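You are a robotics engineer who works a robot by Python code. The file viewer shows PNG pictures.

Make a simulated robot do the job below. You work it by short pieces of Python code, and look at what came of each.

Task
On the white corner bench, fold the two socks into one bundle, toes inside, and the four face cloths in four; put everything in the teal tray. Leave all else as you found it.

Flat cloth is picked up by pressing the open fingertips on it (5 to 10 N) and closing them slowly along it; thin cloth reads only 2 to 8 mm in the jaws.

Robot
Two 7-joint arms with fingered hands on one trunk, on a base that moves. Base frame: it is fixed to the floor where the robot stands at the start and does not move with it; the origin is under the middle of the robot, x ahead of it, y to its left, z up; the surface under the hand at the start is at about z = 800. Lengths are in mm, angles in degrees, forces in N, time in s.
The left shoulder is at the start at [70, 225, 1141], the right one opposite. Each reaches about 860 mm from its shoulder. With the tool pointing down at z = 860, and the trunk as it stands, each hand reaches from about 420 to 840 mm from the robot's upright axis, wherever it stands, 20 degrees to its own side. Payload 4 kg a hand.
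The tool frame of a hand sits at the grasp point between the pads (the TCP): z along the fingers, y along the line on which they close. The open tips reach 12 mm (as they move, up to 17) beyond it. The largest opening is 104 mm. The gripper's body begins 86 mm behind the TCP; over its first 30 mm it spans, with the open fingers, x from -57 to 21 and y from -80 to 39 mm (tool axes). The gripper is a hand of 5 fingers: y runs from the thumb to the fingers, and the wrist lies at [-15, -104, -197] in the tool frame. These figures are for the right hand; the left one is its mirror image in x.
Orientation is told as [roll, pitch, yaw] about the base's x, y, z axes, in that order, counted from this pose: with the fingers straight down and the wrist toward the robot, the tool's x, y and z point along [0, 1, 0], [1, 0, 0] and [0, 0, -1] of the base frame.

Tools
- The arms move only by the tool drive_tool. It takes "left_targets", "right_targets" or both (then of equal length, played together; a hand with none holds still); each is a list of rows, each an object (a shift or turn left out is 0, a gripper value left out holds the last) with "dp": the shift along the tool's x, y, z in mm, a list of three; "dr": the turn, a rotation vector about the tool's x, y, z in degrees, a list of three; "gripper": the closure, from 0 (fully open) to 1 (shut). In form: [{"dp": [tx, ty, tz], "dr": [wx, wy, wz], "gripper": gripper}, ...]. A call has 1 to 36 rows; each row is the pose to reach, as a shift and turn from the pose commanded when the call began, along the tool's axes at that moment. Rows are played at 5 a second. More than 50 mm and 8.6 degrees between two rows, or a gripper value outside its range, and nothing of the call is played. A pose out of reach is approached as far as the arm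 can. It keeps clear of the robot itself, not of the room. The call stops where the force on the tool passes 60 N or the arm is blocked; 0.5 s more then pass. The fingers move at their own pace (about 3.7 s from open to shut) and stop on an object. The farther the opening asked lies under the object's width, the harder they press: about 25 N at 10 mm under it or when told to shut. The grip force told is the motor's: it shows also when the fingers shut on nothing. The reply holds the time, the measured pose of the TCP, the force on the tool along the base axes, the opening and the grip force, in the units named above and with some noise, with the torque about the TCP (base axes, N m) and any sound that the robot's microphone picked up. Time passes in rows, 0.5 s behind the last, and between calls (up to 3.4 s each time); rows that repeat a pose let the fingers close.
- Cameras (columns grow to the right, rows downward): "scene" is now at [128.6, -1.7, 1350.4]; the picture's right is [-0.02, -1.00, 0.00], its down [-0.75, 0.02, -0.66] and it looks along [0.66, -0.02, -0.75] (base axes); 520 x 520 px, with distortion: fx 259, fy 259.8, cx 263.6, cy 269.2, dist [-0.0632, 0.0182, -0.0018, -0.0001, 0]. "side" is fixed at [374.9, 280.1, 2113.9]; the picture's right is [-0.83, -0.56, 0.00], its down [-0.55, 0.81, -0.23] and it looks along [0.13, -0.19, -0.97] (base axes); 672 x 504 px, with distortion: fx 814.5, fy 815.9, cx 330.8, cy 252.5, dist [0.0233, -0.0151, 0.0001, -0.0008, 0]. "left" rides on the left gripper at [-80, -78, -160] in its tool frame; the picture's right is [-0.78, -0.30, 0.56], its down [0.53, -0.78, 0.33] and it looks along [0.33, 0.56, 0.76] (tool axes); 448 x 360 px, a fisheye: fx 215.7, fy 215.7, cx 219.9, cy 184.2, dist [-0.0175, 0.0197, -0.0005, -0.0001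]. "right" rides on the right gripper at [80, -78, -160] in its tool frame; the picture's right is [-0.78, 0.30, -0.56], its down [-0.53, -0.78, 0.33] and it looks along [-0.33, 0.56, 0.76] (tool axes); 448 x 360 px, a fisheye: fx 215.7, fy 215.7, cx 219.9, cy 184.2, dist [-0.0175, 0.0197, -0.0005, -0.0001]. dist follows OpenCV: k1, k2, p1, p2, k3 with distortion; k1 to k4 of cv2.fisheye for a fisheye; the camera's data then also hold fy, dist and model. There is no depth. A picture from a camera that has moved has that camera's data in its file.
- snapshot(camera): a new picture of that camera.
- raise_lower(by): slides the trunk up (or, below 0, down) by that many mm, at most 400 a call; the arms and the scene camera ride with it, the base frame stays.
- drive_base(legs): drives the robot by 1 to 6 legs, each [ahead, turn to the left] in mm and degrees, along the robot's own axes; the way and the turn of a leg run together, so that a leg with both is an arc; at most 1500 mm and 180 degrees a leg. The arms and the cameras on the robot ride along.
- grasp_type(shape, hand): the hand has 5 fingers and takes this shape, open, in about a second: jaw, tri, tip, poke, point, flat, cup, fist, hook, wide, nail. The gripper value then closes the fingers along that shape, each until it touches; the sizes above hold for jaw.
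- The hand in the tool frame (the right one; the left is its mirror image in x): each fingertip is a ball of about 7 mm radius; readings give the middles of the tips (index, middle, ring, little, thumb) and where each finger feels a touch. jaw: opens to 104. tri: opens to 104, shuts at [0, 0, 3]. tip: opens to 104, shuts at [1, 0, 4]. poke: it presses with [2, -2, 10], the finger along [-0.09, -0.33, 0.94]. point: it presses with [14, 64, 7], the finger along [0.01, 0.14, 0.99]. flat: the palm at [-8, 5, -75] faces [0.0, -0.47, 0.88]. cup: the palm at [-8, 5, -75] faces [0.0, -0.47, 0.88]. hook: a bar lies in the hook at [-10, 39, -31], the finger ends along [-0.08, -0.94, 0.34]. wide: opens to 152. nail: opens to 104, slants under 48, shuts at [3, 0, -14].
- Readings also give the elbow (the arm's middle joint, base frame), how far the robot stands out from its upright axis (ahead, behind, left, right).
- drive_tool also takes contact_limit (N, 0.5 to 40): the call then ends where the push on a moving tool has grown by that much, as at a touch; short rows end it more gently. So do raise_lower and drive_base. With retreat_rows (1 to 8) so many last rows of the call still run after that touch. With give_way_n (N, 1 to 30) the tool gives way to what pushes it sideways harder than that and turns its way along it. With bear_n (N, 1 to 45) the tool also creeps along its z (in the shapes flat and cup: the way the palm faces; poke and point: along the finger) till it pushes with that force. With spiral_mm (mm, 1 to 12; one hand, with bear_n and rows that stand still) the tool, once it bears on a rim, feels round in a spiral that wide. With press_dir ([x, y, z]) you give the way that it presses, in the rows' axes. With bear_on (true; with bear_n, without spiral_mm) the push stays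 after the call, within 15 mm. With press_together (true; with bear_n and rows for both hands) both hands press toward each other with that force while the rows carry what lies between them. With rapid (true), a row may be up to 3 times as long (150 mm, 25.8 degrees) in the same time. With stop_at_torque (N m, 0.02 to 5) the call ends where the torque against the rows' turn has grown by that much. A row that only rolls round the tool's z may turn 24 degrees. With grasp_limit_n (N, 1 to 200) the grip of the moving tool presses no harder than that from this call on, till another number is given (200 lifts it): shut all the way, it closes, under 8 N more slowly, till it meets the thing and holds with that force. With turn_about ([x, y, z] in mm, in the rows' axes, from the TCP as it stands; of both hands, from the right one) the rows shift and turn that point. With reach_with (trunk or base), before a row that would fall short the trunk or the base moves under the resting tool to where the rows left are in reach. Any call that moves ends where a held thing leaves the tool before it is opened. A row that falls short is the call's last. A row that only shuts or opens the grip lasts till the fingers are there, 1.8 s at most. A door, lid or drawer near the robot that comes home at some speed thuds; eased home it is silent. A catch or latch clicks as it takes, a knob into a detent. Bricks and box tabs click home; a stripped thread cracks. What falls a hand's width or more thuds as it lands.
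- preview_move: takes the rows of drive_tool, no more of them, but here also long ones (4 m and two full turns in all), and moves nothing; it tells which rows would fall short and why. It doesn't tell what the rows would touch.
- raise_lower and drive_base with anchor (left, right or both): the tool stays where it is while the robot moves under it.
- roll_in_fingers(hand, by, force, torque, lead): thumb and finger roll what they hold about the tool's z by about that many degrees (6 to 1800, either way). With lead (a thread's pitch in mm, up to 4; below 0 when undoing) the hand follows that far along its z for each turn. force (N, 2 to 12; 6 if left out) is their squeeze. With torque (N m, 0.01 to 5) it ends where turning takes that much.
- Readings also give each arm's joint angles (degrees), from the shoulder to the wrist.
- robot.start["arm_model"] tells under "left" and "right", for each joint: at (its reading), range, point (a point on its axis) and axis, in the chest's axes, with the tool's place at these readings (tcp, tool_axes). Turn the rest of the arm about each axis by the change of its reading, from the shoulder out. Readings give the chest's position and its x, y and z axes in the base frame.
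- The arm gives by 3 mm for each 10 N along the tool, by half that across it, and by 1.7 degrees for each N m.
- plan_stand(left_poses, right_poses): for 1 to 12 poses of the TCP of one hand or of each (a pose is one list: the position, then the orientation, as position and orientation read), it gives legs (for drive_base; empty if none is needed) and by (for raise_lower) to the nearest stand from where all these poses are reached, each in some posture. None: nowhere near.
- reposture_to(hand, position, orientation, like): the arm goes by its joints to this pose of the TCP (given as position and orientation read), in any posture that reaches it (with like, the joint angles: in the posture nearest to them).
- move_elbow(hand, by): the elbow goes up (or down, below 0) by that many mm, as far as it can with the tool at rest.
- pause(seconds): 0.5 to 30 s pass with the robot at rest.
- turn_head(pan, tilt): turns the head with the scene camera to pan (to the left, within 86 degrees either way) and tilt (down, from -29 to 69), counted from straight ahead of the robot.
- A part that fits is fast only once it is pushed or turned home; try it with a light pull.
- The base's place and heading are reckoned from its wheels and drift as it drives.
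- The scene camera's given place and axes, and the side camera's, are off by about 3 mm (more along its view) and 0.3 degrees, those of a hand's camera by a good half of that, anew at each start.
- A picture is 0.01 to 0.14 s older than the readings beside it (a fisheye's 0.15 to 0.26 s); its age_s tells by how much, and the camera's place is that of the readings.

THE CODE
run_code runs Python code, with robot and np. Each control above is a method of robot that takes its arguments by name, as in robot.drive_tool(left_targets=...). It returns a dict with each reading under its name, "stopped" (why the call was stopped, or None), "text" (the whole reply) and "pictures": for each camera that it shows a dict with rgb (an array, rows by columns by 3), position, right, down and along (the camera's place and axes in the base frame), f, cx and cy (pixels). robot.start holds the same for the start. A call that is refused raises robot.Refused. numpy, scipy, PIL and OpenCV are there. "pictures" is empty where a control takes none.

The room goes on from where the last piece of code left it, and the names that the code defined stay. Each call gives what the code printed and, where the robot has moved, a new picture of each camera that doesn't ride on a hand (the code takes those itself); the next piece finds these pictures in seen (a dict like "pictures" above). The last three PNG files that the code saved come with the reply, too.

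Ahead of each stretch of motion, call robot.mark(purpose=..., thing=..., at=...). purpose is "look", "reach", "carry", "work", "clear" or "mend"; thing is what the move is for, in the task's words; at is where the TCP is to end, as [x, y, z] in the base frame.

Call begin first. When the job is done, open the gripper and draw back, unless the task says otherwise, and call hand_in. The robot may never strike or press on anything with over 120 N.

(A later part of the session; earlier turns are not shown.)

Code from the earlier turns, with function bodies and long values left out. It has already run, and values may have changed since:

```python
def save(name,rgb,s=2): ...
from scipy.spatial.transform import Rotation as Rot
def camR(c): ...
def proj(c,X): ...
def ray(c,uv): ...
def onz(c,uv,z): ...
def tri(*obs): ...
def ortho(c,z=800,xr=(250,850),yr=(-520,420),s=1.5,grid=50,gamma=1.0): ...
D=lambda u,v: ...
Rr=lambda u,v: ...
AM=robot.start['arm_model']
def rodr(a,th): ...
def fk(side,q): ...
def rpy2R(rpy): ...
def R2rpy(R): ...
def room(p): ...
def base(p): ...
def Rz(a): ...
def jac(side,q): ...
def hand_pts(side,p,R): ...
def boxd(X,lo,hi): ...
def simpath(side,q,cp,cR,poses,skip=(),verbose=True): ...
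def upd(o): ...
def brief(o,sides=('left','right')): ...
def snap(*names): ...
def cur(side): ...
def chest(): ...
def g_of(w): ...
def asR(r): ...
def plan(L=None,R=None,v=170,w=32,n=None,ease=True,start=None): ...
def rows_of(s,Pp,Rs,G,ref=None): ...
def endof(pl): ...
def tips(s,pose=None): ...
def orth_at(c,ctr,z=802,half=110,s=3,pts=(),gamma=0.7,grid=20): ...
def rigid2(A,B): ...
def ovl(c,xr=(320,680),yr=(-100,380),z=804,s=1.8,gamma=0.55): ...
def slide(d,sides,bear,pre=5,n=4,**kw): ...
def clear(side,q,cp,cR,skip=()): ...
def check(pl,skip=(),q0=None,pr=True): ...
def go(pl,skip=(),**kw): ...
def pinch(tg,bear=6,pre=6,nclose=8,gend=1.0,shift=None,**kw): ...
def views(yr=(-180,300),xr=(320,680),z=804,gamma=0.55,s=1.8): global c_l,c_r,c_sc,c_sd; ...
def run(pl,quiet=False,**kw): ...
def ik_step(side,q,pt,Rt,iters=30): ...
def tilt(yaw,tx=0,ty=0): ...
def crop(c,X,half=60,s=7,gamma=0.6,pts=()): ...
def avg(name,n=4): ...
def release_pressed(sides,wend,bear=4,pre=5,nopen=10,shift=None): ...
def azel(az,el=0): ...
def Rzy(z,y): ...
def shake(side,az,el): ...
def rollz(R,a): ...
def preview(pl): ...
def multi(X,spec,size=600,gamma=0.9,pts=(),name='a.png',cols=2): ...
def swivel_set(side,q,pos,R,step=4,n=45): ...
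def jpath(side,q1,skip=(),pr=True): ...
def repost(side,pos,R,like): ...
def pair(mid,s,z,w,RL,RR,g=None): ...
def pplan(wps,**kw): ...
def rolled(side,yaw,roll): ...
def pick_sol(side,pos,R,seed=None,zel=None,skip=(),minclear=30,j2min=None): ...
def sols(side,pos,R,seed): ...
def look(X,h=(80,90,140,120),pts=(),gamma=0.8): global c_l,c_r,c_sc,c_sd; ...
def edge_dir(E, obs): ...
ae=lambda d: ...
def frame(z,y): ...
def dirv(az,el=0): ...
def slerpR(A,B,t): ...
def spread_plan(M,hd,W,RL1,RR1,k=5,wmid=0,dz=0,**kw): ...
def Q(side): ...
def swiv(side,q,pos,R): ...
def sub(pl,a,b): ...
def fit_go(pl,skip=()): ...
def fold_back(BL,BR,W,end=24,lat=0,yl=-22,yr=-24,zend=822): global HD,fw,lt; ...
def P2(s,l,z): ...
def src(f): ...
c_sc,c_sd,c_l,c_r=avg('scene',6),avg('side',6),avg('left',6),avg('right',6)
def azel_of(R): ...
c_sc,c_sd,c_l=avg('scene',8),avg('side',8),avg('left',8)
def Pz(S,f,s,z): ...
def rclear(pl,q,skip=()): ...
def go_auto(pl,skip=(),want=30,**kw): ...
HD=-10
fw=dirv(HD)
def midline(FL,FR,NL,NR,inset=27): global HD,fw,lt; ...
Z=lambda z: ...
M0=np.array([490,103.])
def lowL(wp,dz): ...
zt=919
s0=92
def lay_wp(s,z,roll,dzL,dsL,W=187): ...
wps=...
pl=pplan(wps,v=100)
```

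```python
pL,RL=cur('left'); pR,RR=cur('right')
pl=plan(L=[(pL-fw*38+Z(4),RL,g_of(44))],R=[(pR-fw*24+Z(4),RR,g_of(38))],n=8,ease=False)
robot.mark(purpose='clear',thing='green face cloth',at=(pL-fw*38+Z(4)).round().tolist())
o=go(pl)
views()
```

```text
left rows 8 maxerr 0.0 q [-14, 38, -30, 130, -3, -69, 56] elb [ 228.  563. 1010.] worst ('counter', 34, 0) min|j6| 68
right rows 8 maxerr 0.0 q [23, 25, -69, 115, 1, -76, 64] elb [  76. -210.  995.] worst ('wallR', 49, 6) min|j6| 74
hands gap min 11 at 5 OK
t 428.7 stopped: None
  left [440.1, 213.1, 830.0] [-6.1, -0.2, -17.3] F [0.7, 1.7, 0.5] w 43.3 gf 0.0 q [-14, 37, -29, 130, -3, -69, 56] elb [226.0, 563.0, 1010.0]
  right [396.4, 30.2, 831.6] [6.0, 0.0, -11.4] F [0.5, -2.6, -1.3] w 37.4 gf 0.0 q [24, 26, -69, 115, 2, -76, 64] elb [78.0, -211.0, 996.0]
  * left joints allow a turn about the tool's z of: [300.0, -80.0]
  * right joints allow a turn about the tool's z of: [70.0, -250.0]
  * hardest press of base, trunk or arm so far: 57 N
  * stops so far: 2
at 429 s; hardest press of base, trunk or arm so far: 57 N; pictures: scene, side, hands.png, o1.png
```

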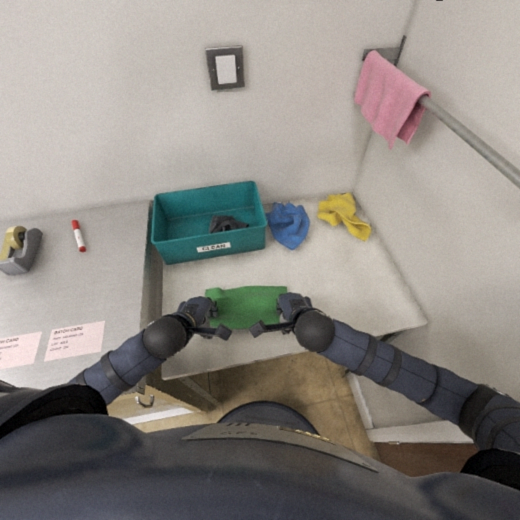

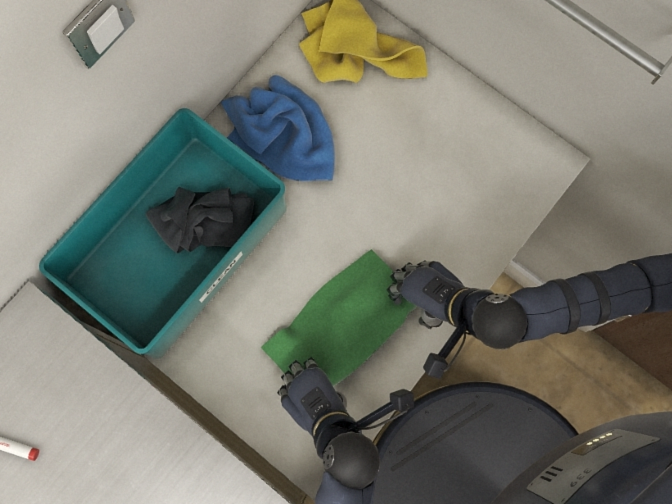

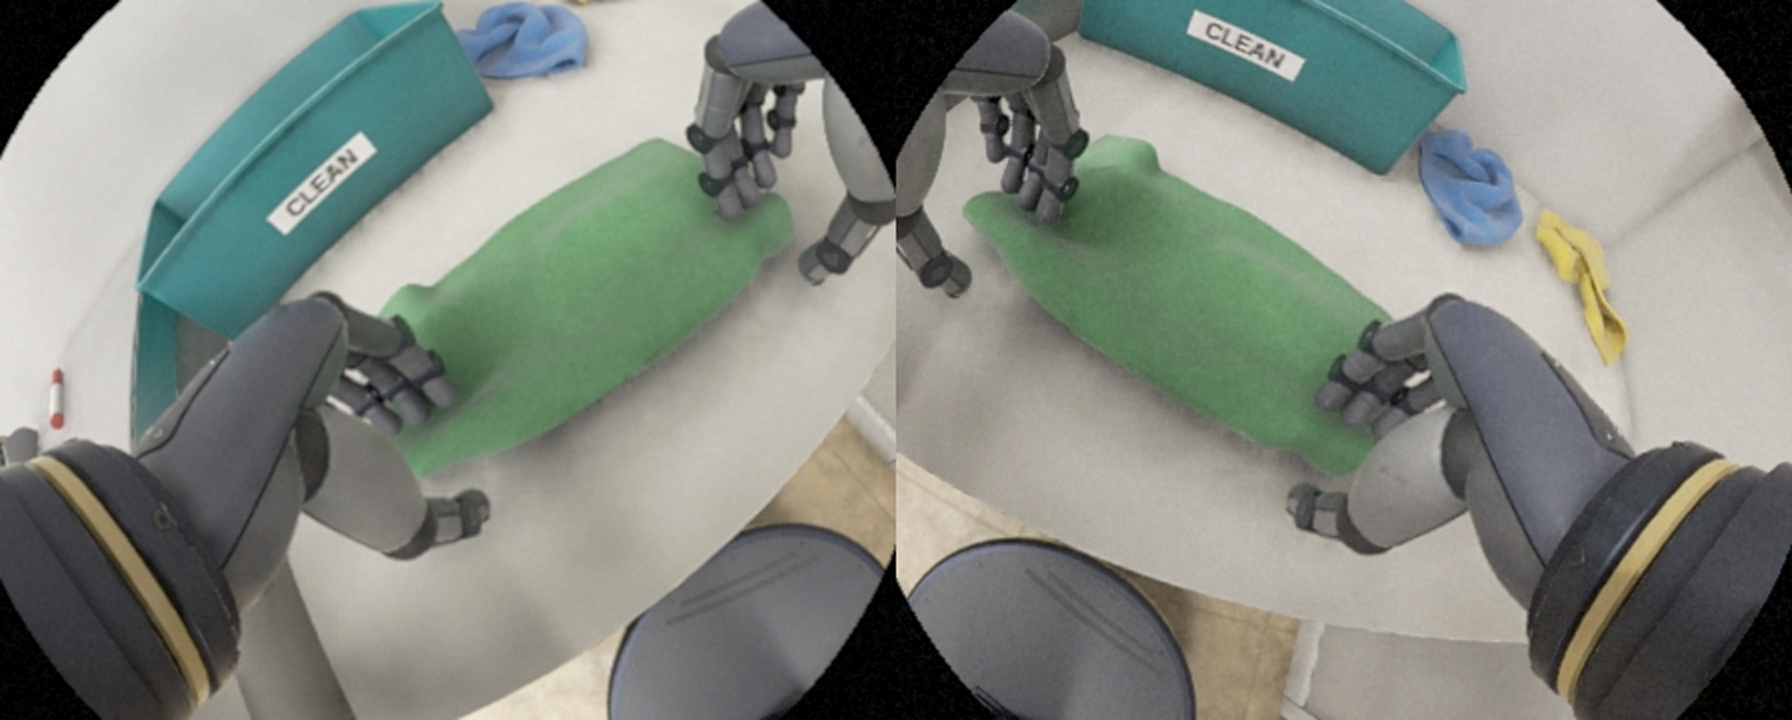

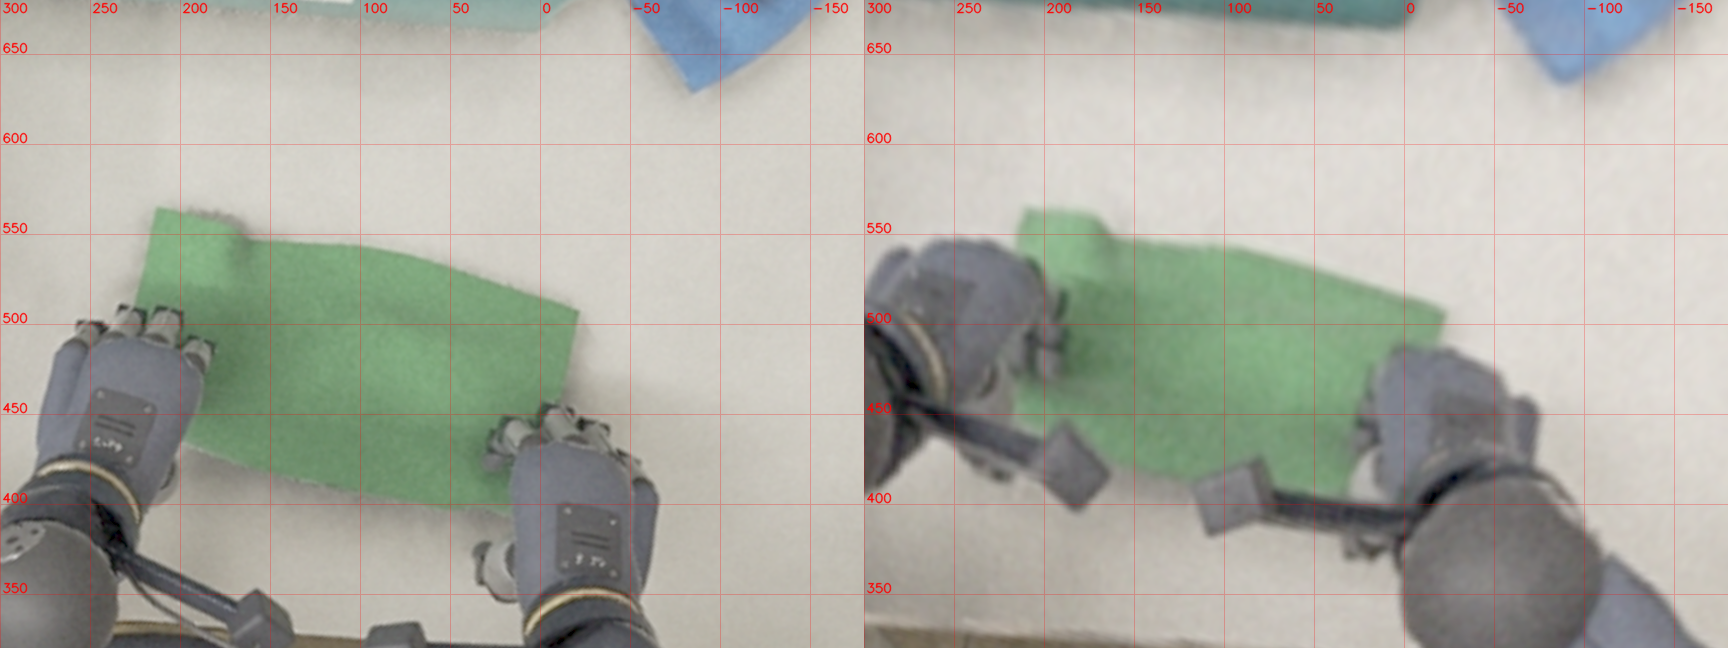

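```python
HD=-13.3; fw=dirv(HD); lt=dirv(HD+90)
pL,RL=cur('left'); pR,RR=cur('right')
T=np.array([461,114.5,0]); RL1=rolled('left',HD-90,3)
pl=plan(L=[(pL+[5,-2,32],rolled('left',-24,6),g_of(52)),((456,150,872),rolled('left',-78,4),g_of(88)),(T+Z(850),RL1,g_of(100)),(T+Z(828),RL1,g_of(100))],
        R=[(pR+[5,-4,32],RR,g_of(38)),((425,-50,905),rolled('right',0,10),g_of(36)),((435,-70,925),rolled('right',5,12),g_of(34)),((436,-72,927),rolled('right',5,12),g_of(34))],v=130,w=36)
robot.mark(purpose='reach',thing='green face cloth',at=[461,114,817])
o=go_auto(pl)
views()
```

```text
elbow (46, array([  15.25221231, -114.26614442,  950.7047649 ]))
t 429.7 stopped: None
  right [396.0, 31.8, 831.5] [6.1, 0.1, -11.3] F [-0.4, -3.1, -1.0] w 37.7 gf 0.1 q [6, 16, -50, 115, -5, -75, 43] elb [23.0, -131.0, 956.0]
  * hardest press of base, trunk or arm so far: 57 N
  * stops so far: 2
left rows 15 maxerr 0.2 q [29, 41, -55, 102, 71, -58, -38] elb [ 400.  500. 1053.] worst ('counter', 50, 0) min|j6| 55
right rows 15 maxerr 0.2 q [21, 29, -34, 116, 38, -75, 20] elb [  62. -230. 1006.] worst ('wallR', 28, 14) min|j6| 75
hands gap min 15 at 0 OK
t 433.0 stopped: None
  left [461.0, 113.6, 827.7] [-2.9, 0.2, -103.1] F [-0.2, 1.1, 0.2] w 98.4 gf 0.0 q [28, 41, -54, 103, 70, -59, -37] elb [399.0, 498.0, 1050.0]
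  right [435.7, -73.2, 927.2] [11.8, 0.0, 4.4] F [-1.1, -1.5, -1.7] w 35.9 gf 0.0 q [21, 28, -34, 116, 38, -76, 21] elb [62.0, -228.0, 1003.0]
  * left joints allow a turn about the tool's z of: [170.0, -150.0]
  * right joints allow a turn about the tool's z of: [70.0, -200.0]
  * hardest press of base, trunk or arm so far: 57 N
  * stops so far: 2
at 433 s; hardest press of base, trunk or arm so far: 57 N; pictures: scene, side, hands.png, o1.png
```

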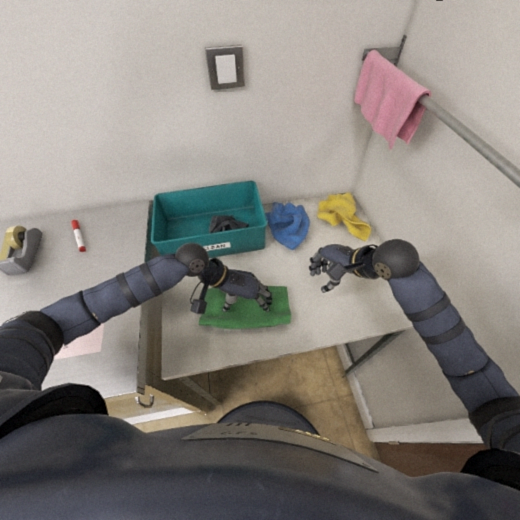

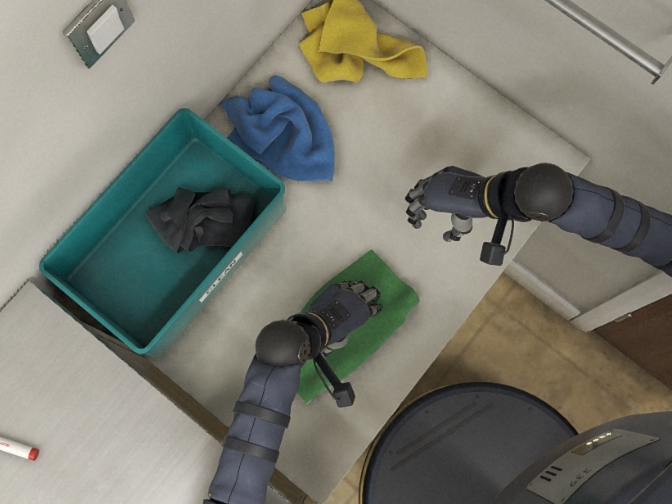

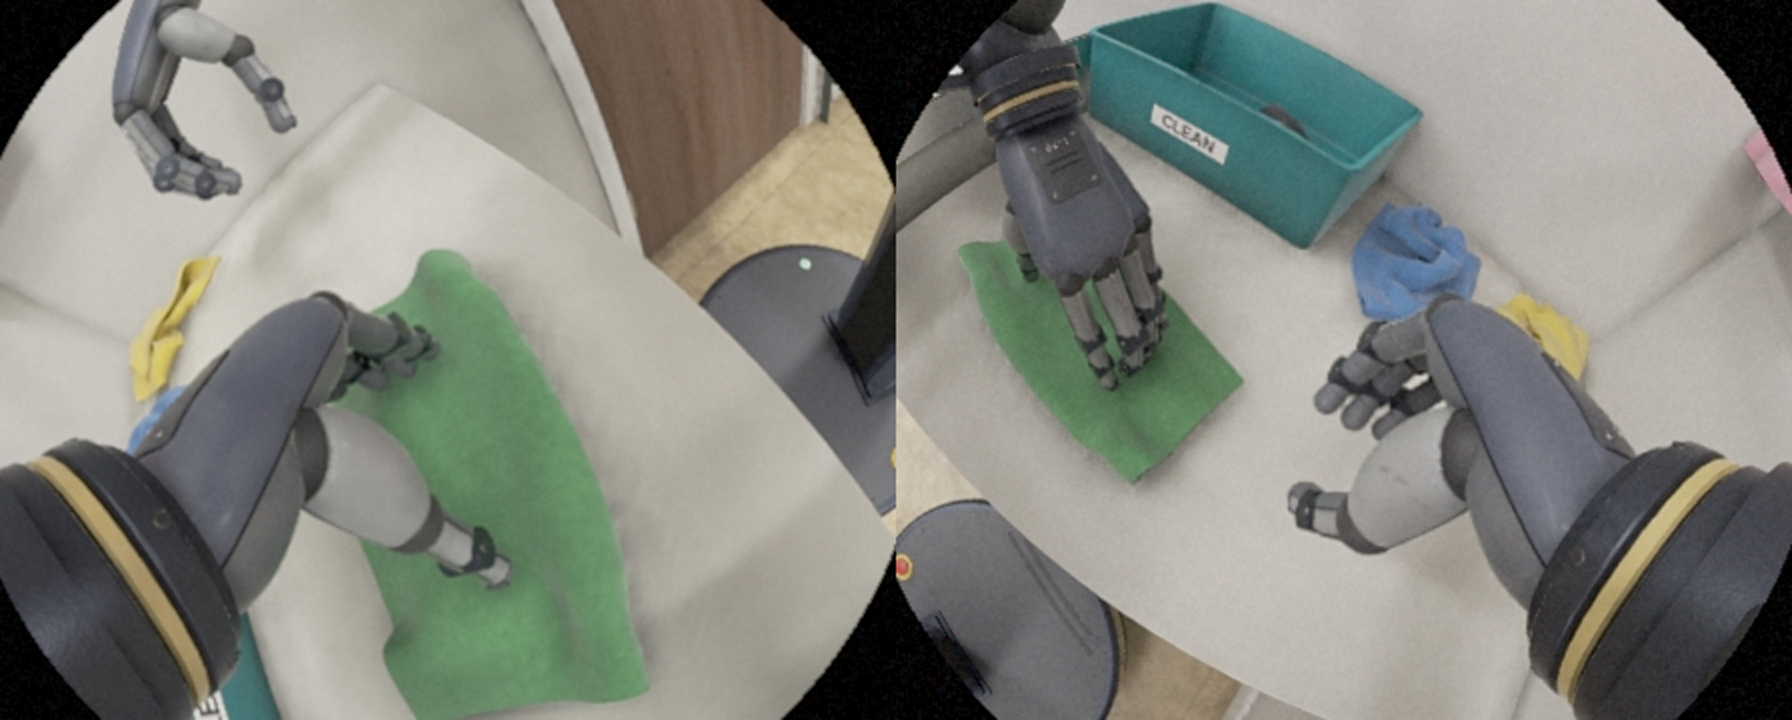

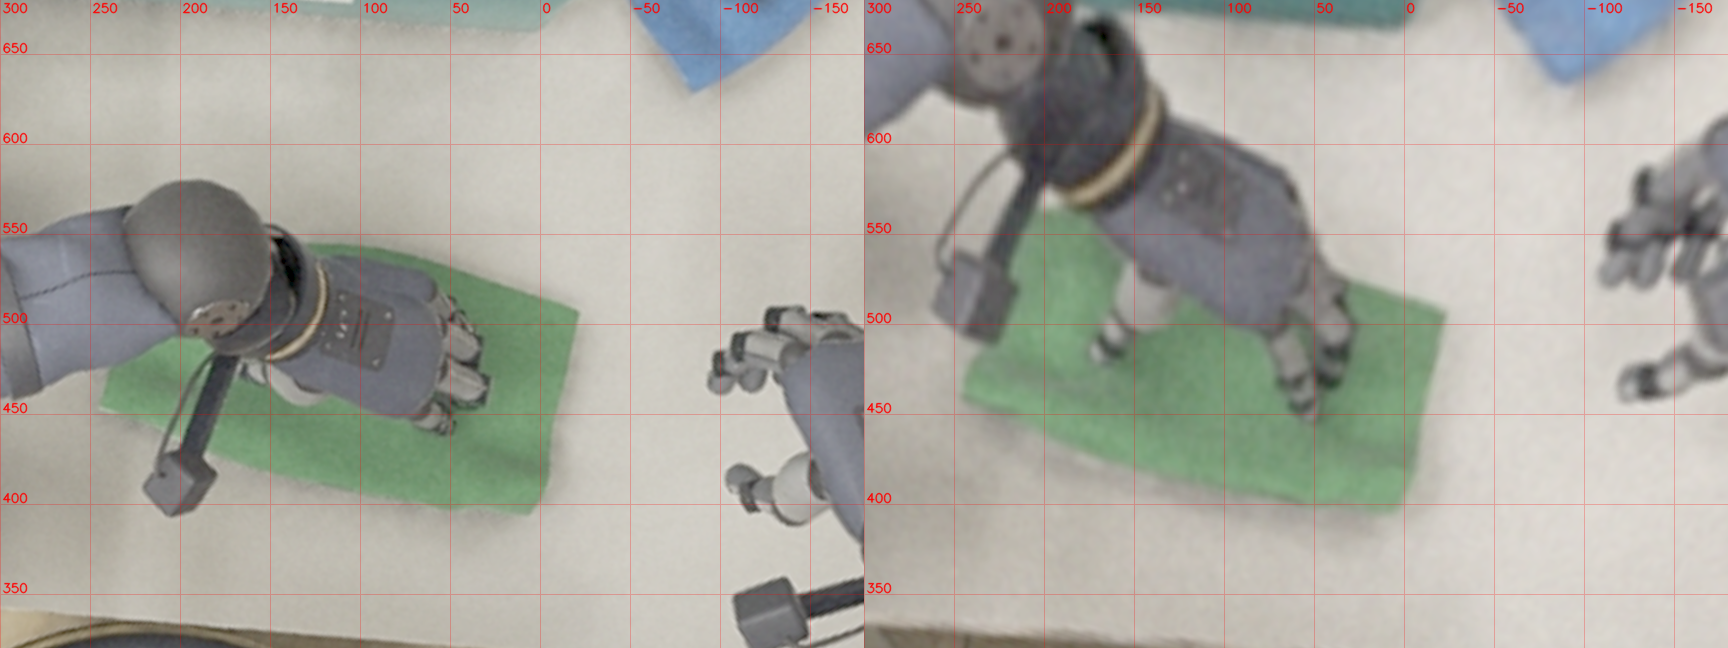

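```python
robot.mark(purpose='work',thing='green face cloth',at=[461,115,816])
o=pinch({'left':[460.5,115.3,820]},bear=8,pre=6,nclose=18,grasp_limit_n=16)
views()
```

```text
t 439.7 stopped: None
  left [460.4, 114.0, 816.5] [-2.5, -0.3, -103.1] F [-0.1, 0.1, 8.1] w 15.5 gf 15.9 q [27, 41, -54, 101, 70, -57, -39] elb [395.0, 499.0, 1047.0]
  * left_mean force: [-0.23, 0.68, 7.87]
  * right_mean force: [-0.68, -1.73, -1.52]
  * left joints allow a turn about the tool's z of: [170.0, -150.0]
  * hardest press of base, trunk or arm so far: 57 N
  * stops so far: 2
at 440 s; hardest press of base, trunk or arm so far: 57 N; pictures: scene, side, hands.png, o1.png
```

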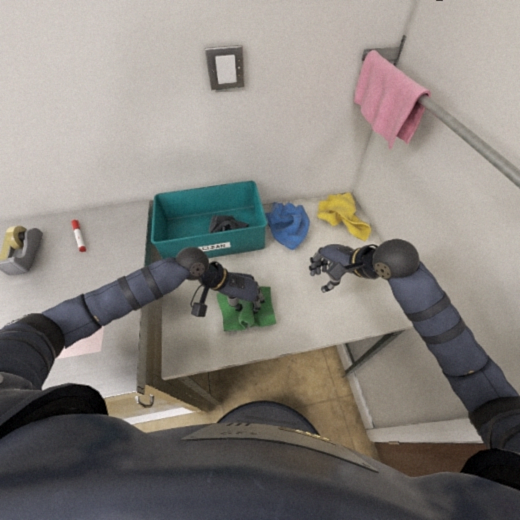

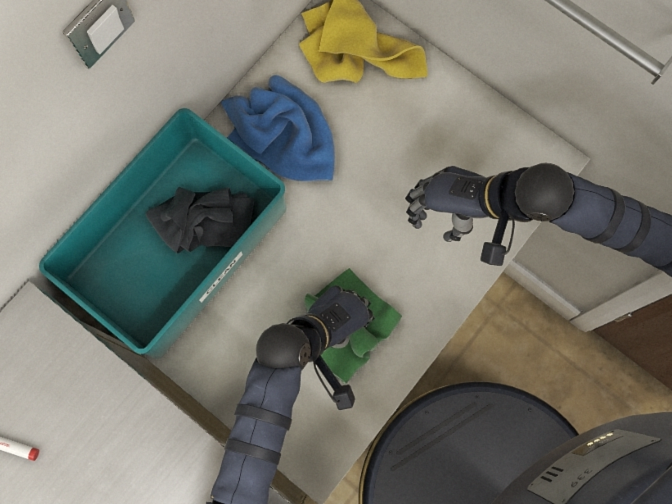

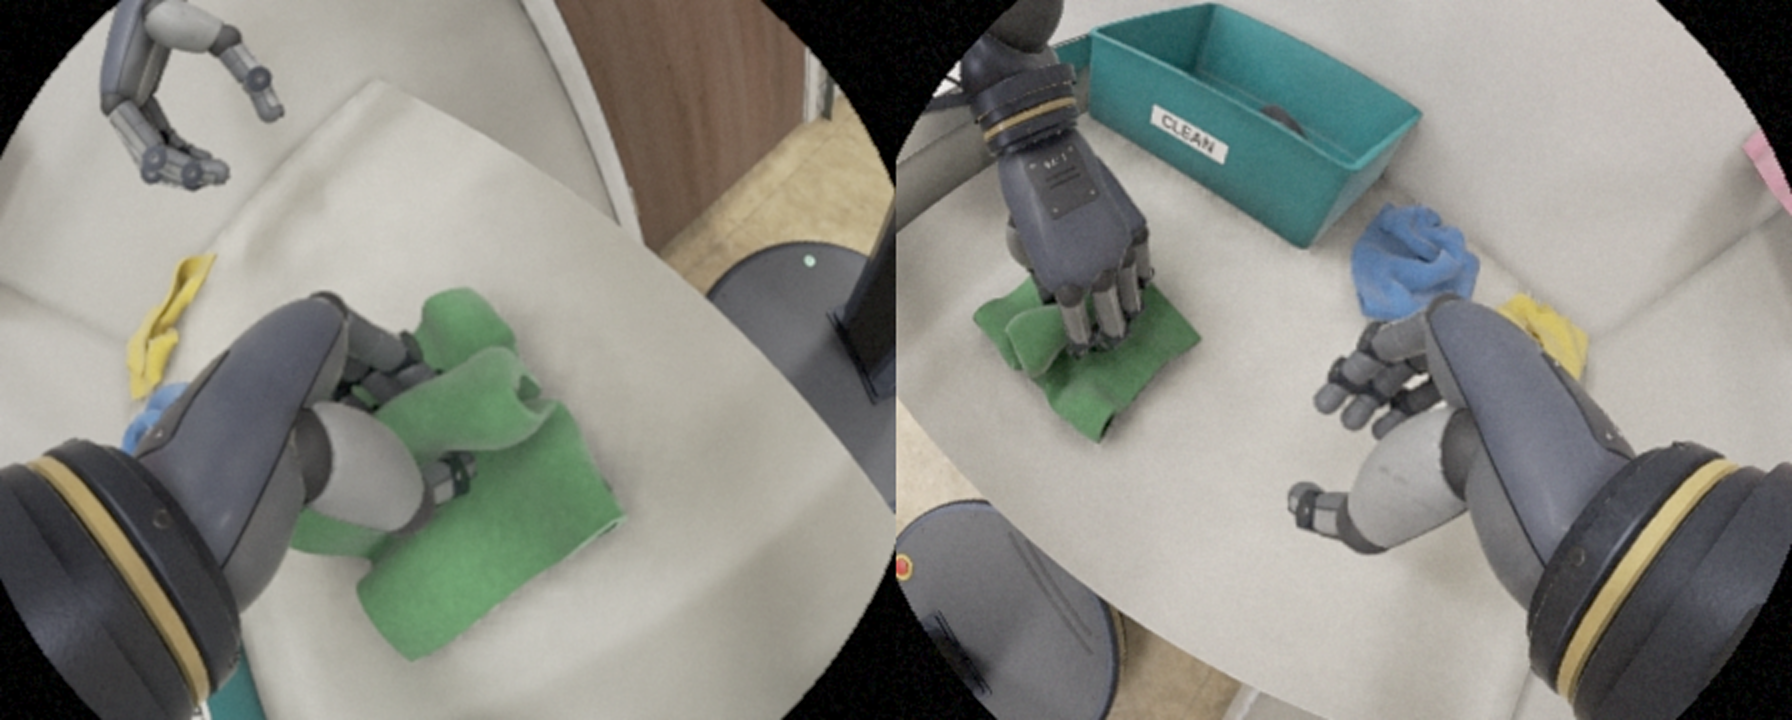

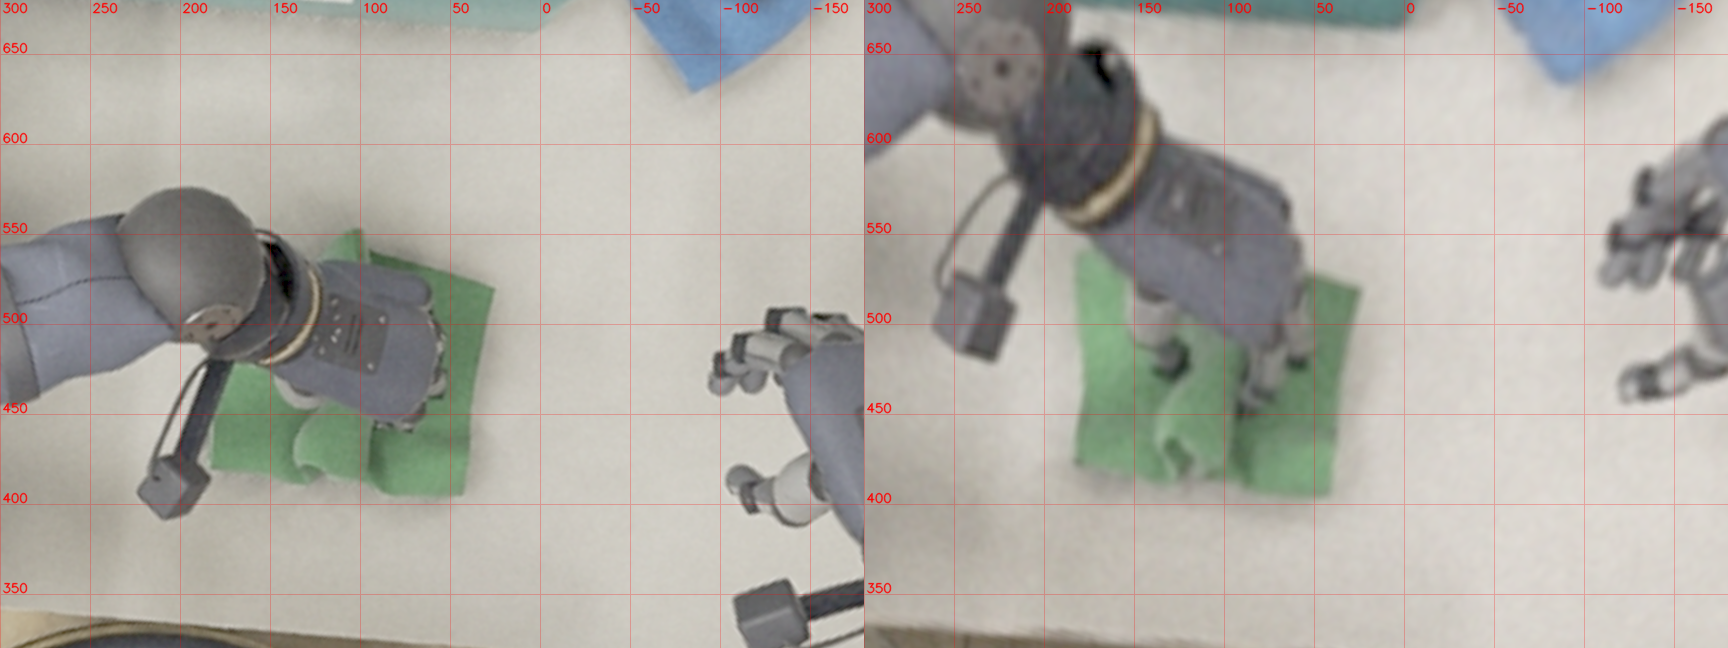

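```python
pL,RL=cur('left')
pl=plan(L=[(pL+[2,0,45],RL,None),(pL+[25,12,115],rolled('left',-101,2),None)],v=90)
robot.mark(purpose='work',thing='green face cloth',at=(pL+[25,12,115]).round().tolist())
o=go(pl)
look(cur('left')[0]-Z(20),h=(45,70,110,70),gamma=0.7)
```

```text
left rows 9 maxerr 0.2 q [36, 47, -48, 112, 76, -67, -29] elb [ 423.  515. 1088.] worst ('counter', 63, 0) min|j6| 57
hands gap min 122 at 3 OK
t 441.9 stopped: None
  left [485.7, 126.3, 927.3] [-2.7, 0.6, -101.4] F [-1.5, 1.3, -3.3] w 15.9 gf 16.0 q [36, 46, -49, 111, 76, -68, -30] elb [425.0, 512.0, 1086.0]
  * left joints allow a turn about the tool's z of: [170.0, -100.0]
  * hardest press of base, trunk or arm so far: 57 N
  * stops so far: 2
at 443 s; hardest press of base, trunk or arm so far: 57 N; pictures: scene, side, a.png
```

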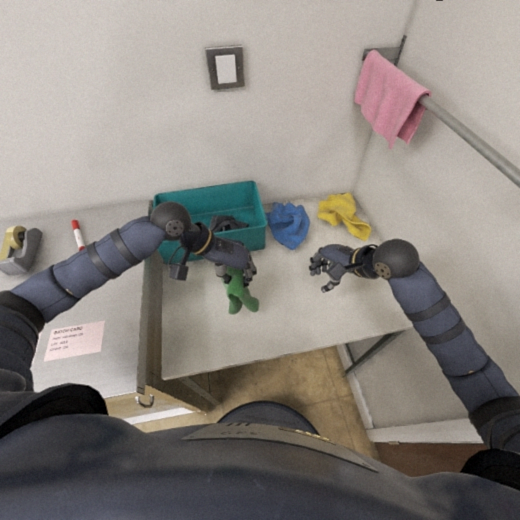

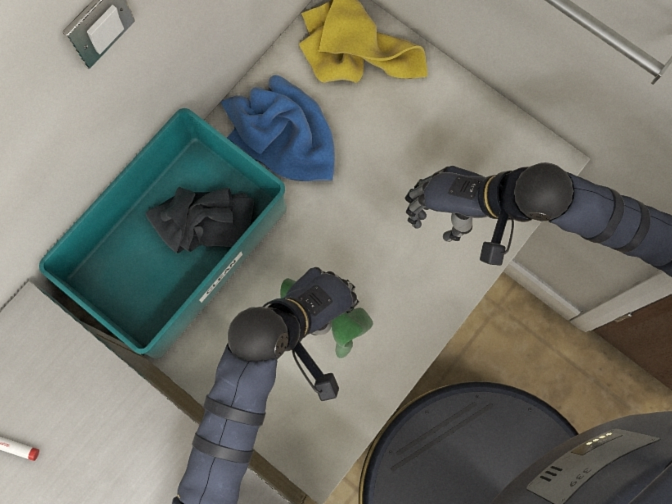

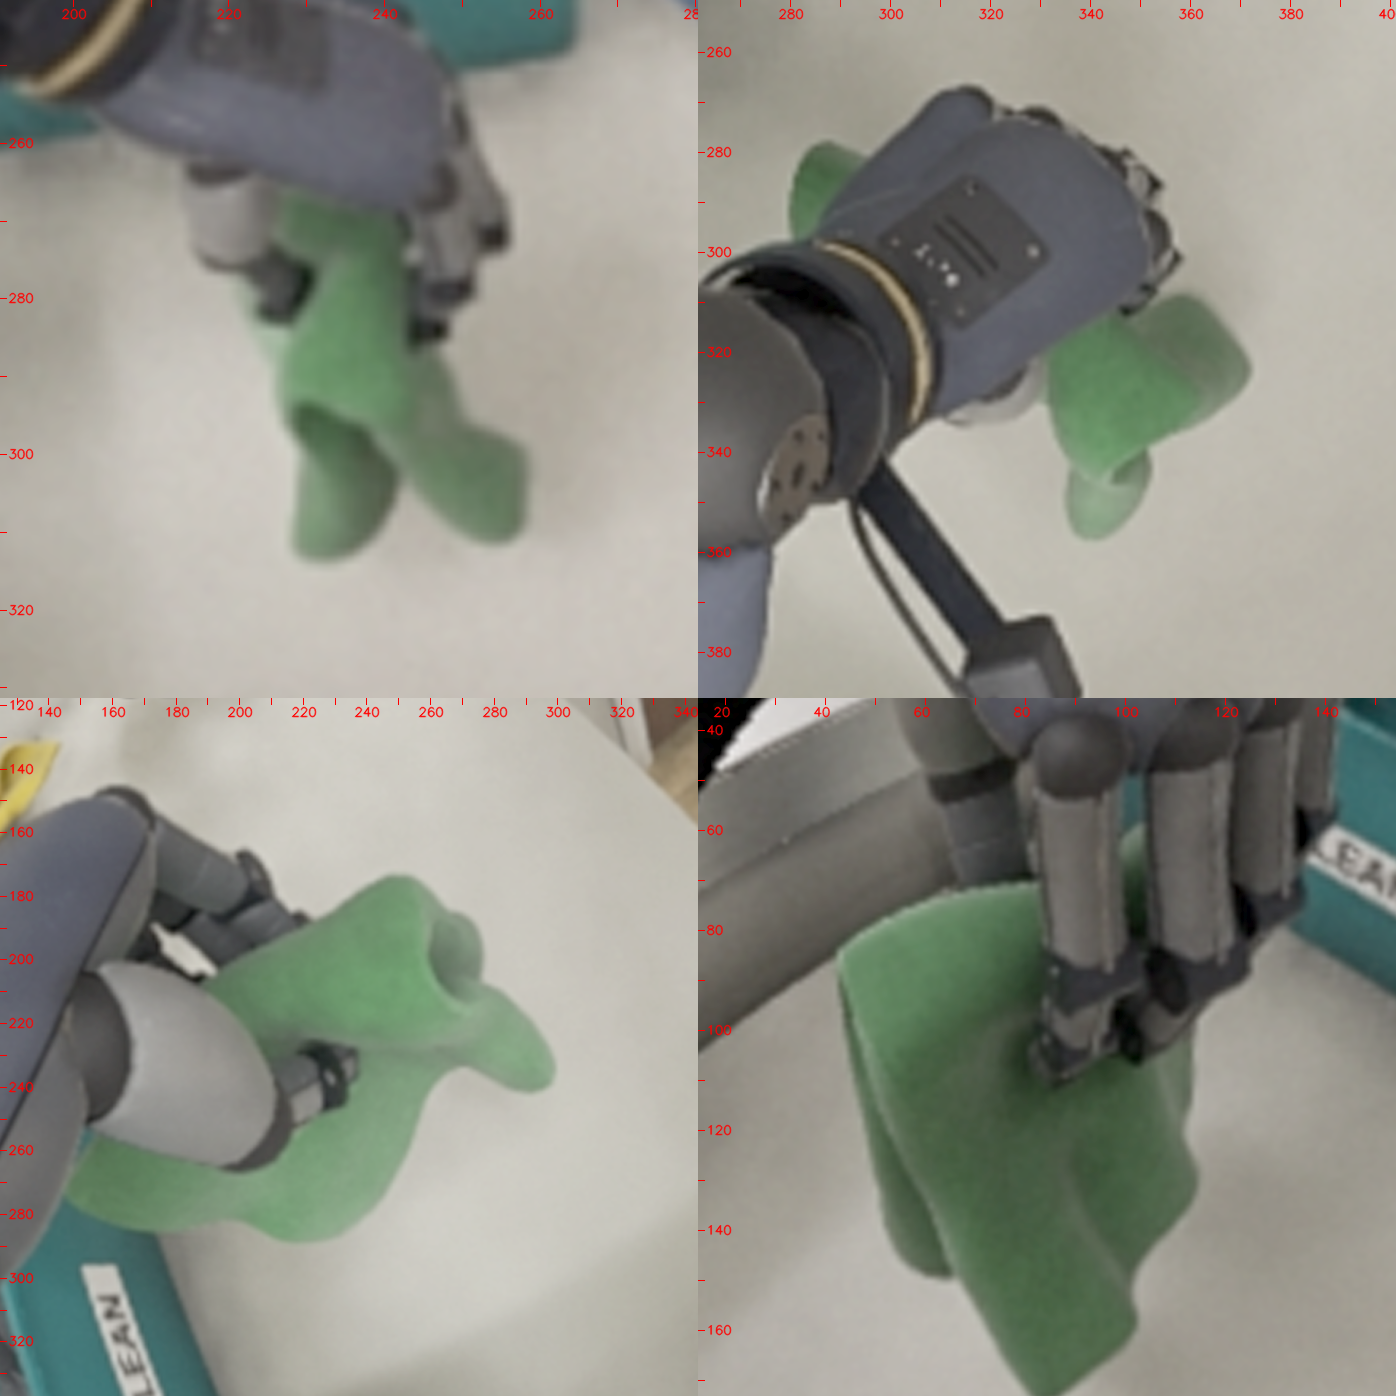

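```python
pL,RL=cur('left')
def rel(X): return (RL.T@(np.array(X)-pL)).round()
def T3(*o):
    r=tri(*o); return r
print(T3((c_sc,(254,311)),(c_sd,(371,323)),(c_r,(83,173))))
print(T3((c_sc,(232,314)),(c_sd,(340,357)),(c_l,(298,238)),(c_r,(62,149))))
print(T3((c_sd,(357,309)),(c_r,(102,160))))
print(T3((c_sd,(284,281)),(c_l,(145,272))))
print(T3((c_sd,(345,344)),(c_l,(272,213)),(c_sc,(236,295))))
print(AM['left']['range'])
views(yr=(-60,400),xr=(600,920),z=806,s=1.9)
```

```text
(array([436.1,  90.8, 847.8]), [1.1, 2.2, 1.4])
(array([450.2, 154.6, 830.1]), [1.5, 1.8, 1.1, 0.2])
(array([466.7,  82.1, 845.7]), [1.0, 1.1])
(array([572.6, 124.9, 952.3]), [1.3, 1.9])
(array([450.2, 140.4, 920.6]), [3.8, 5.9, 4.4])
[[-66.0, 170.0], [0.0, 147.0], [-147.0, 147.0], [2.0, 144.0], [-164.0, 164.0], [-115.0, 115.0], [-172.0, 172.0]]
at 443 s; hardest press of base, trunk or arm so far: 57 N; pictures: hands.png, o1.png
```

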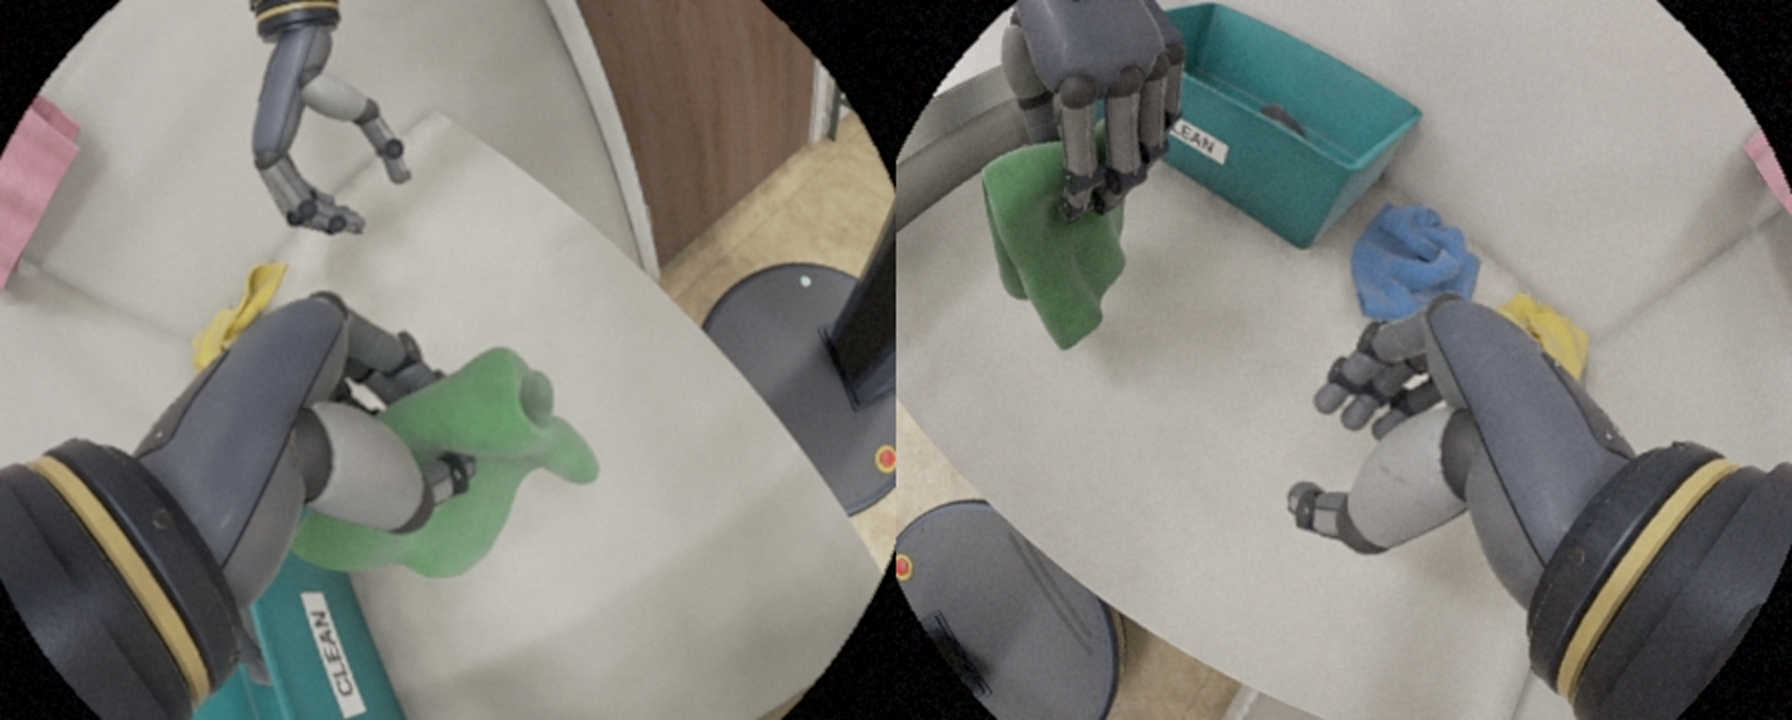

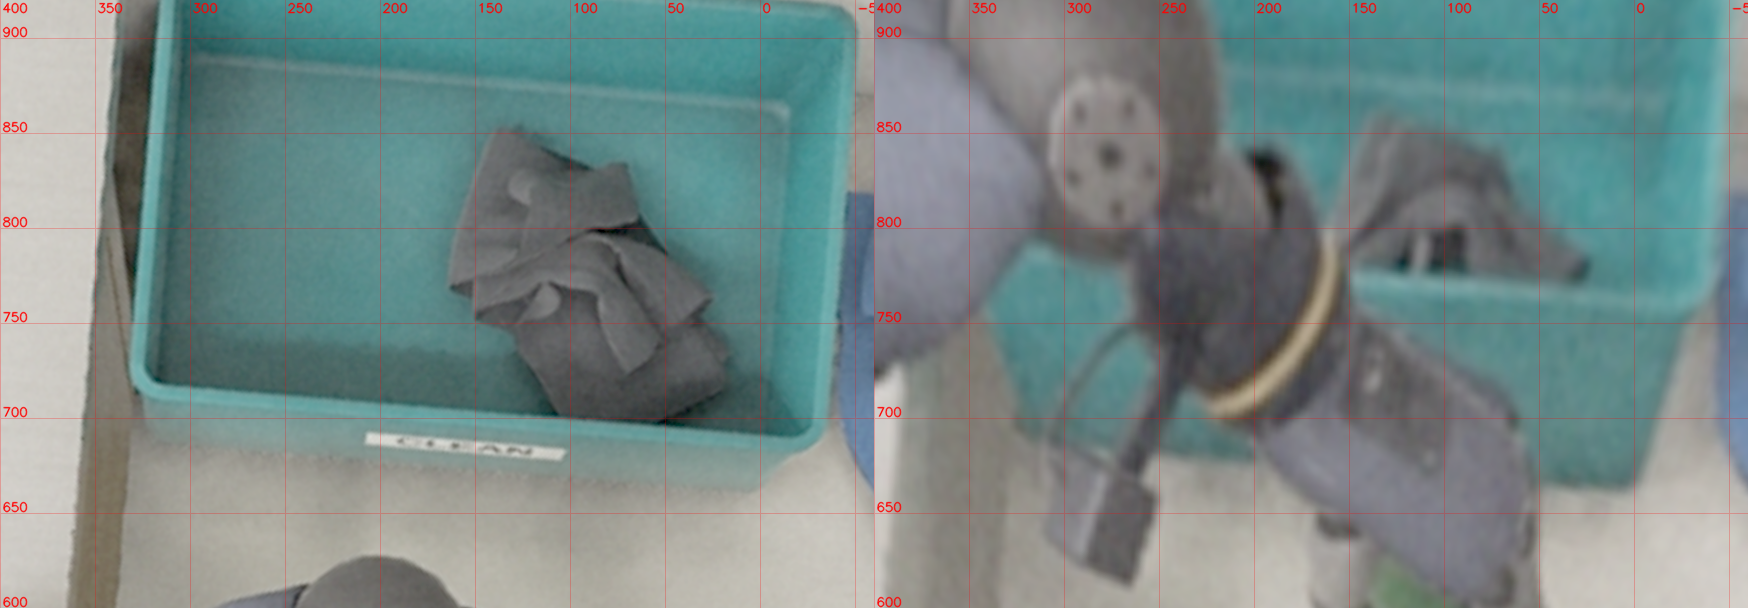

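```python
def pitched(yaw,p,roll=0):
    ey=dirv(yaw); z=-Z(1)*np.cos(np.radians(p))-ey*np.sin(np.radians(p)); y=ey*np.cos(np.radians(p))-Z(1)*np.sin(np.radians(p))
    return Rot.from_rotvec(ey*roll,degrees=True).as_matrix()@frame(z,y)
YT=-95
for r in (5,-5): print(r,pitched(YT,0,r)[:,2].round(2))
pl=plan(L=[((570,175,1005),pitched(-99,10),None),((680,228,1036),pitched(-96,24),None),((750,250,1022),pitched(YT,34),None),((760,252,990),pitched(YT,38),None)],v=140,w=28)
r=check(pl); preview(pl)
s0={'left':(pl['left'][0][-1],pl['left'][1][-1])}
pl2=plan(L=[((762,262,900),pitched(YT,38),None),((760,245,855),pitched(YT,30),None),((758,222,822),pitched(YT,20),None),((756,200,824),pitched(YT,12),None)],start=s0)
r2=check(pl2,q0=r)
```

```text
5 [ 0.09 -0.01 -1.  ]
-5 [-0.09  0.01 -1.  ]
left rows 15 maxerr 0.2 q [73, 30, -61, 48, 64, -95, -58] elb [ 514.  386. 1195.] worst ('wallB', 74, 14) min|j6| 69
hands gap min 145 at 0 OK
preview: every row is in reach
left rows 9 maxerr 0.2 q [61, 20, -49, 21, 79, -70, -84] elb [ 492.  343. 1133.] worst ('trayL', 27, 3) min|j6| 70
hands gap min 343 at 8 OK
at 443 s; hardest press of base, trunk or arm so far: 57 N; pictures: scene, side
```

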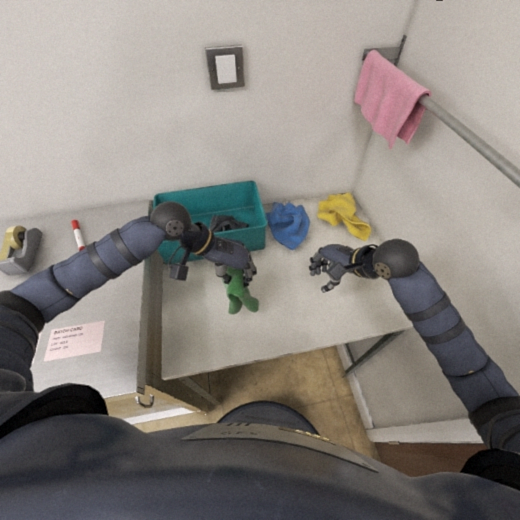

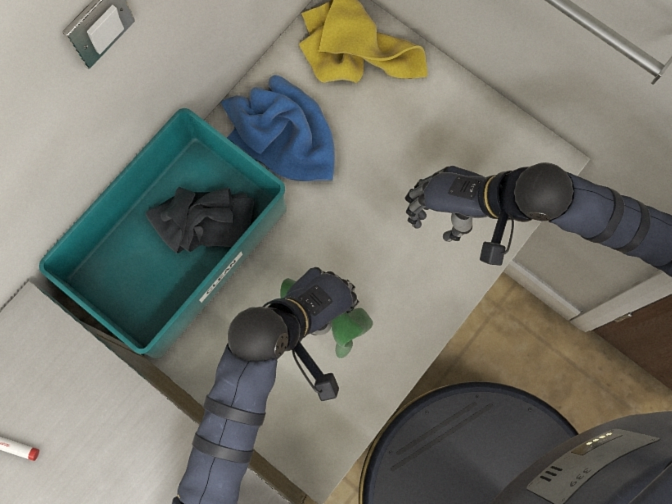

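```python
pl=plan(L=[((570,175,1005),pitched(-99,10,0),None),((680,228,1036),pitched(-96,24,2),None),((748,248,1020),pitched(YT,34,3),None),((759,250,975),pitched(YT,38,3),None)],v=140,w=28)
robot.mark(purpose='carry',thing='green face cloth',at=[759,250,975])
o=go(pl)
look(cur('left')[0]-Z(30),h=(45,70,130,45),gamma=0.7)
```

```text
left rows 15 maxerr 0.2 q [70, 31, -61, 53, 63, -92, -55] elb [ 510.  397. 1183.] worst ('trayF', 71, 14) min|j6| 69
hands gap min 146 at 0 OK
t 446.5 stopped: None
  left [757.9, 252.0, 975.4] [4.0, 37.9, -92.2] F [-2.4, 1.3, -0.9] w 13.3 gf 16.1 q [69, 32, -59, 54, 62, -92, -55] elb [509.0, 399.0, 1180.0]
  * left joints allow a turn about the tool's z of: [20.0, -170.0]
  * hardest press of base, trunk or arm so far: 57 N
  * stops so far: 2
at 447 s; hardest press of base, trunk or arm so far: 57 N; pictures: scene, side, a.png
```

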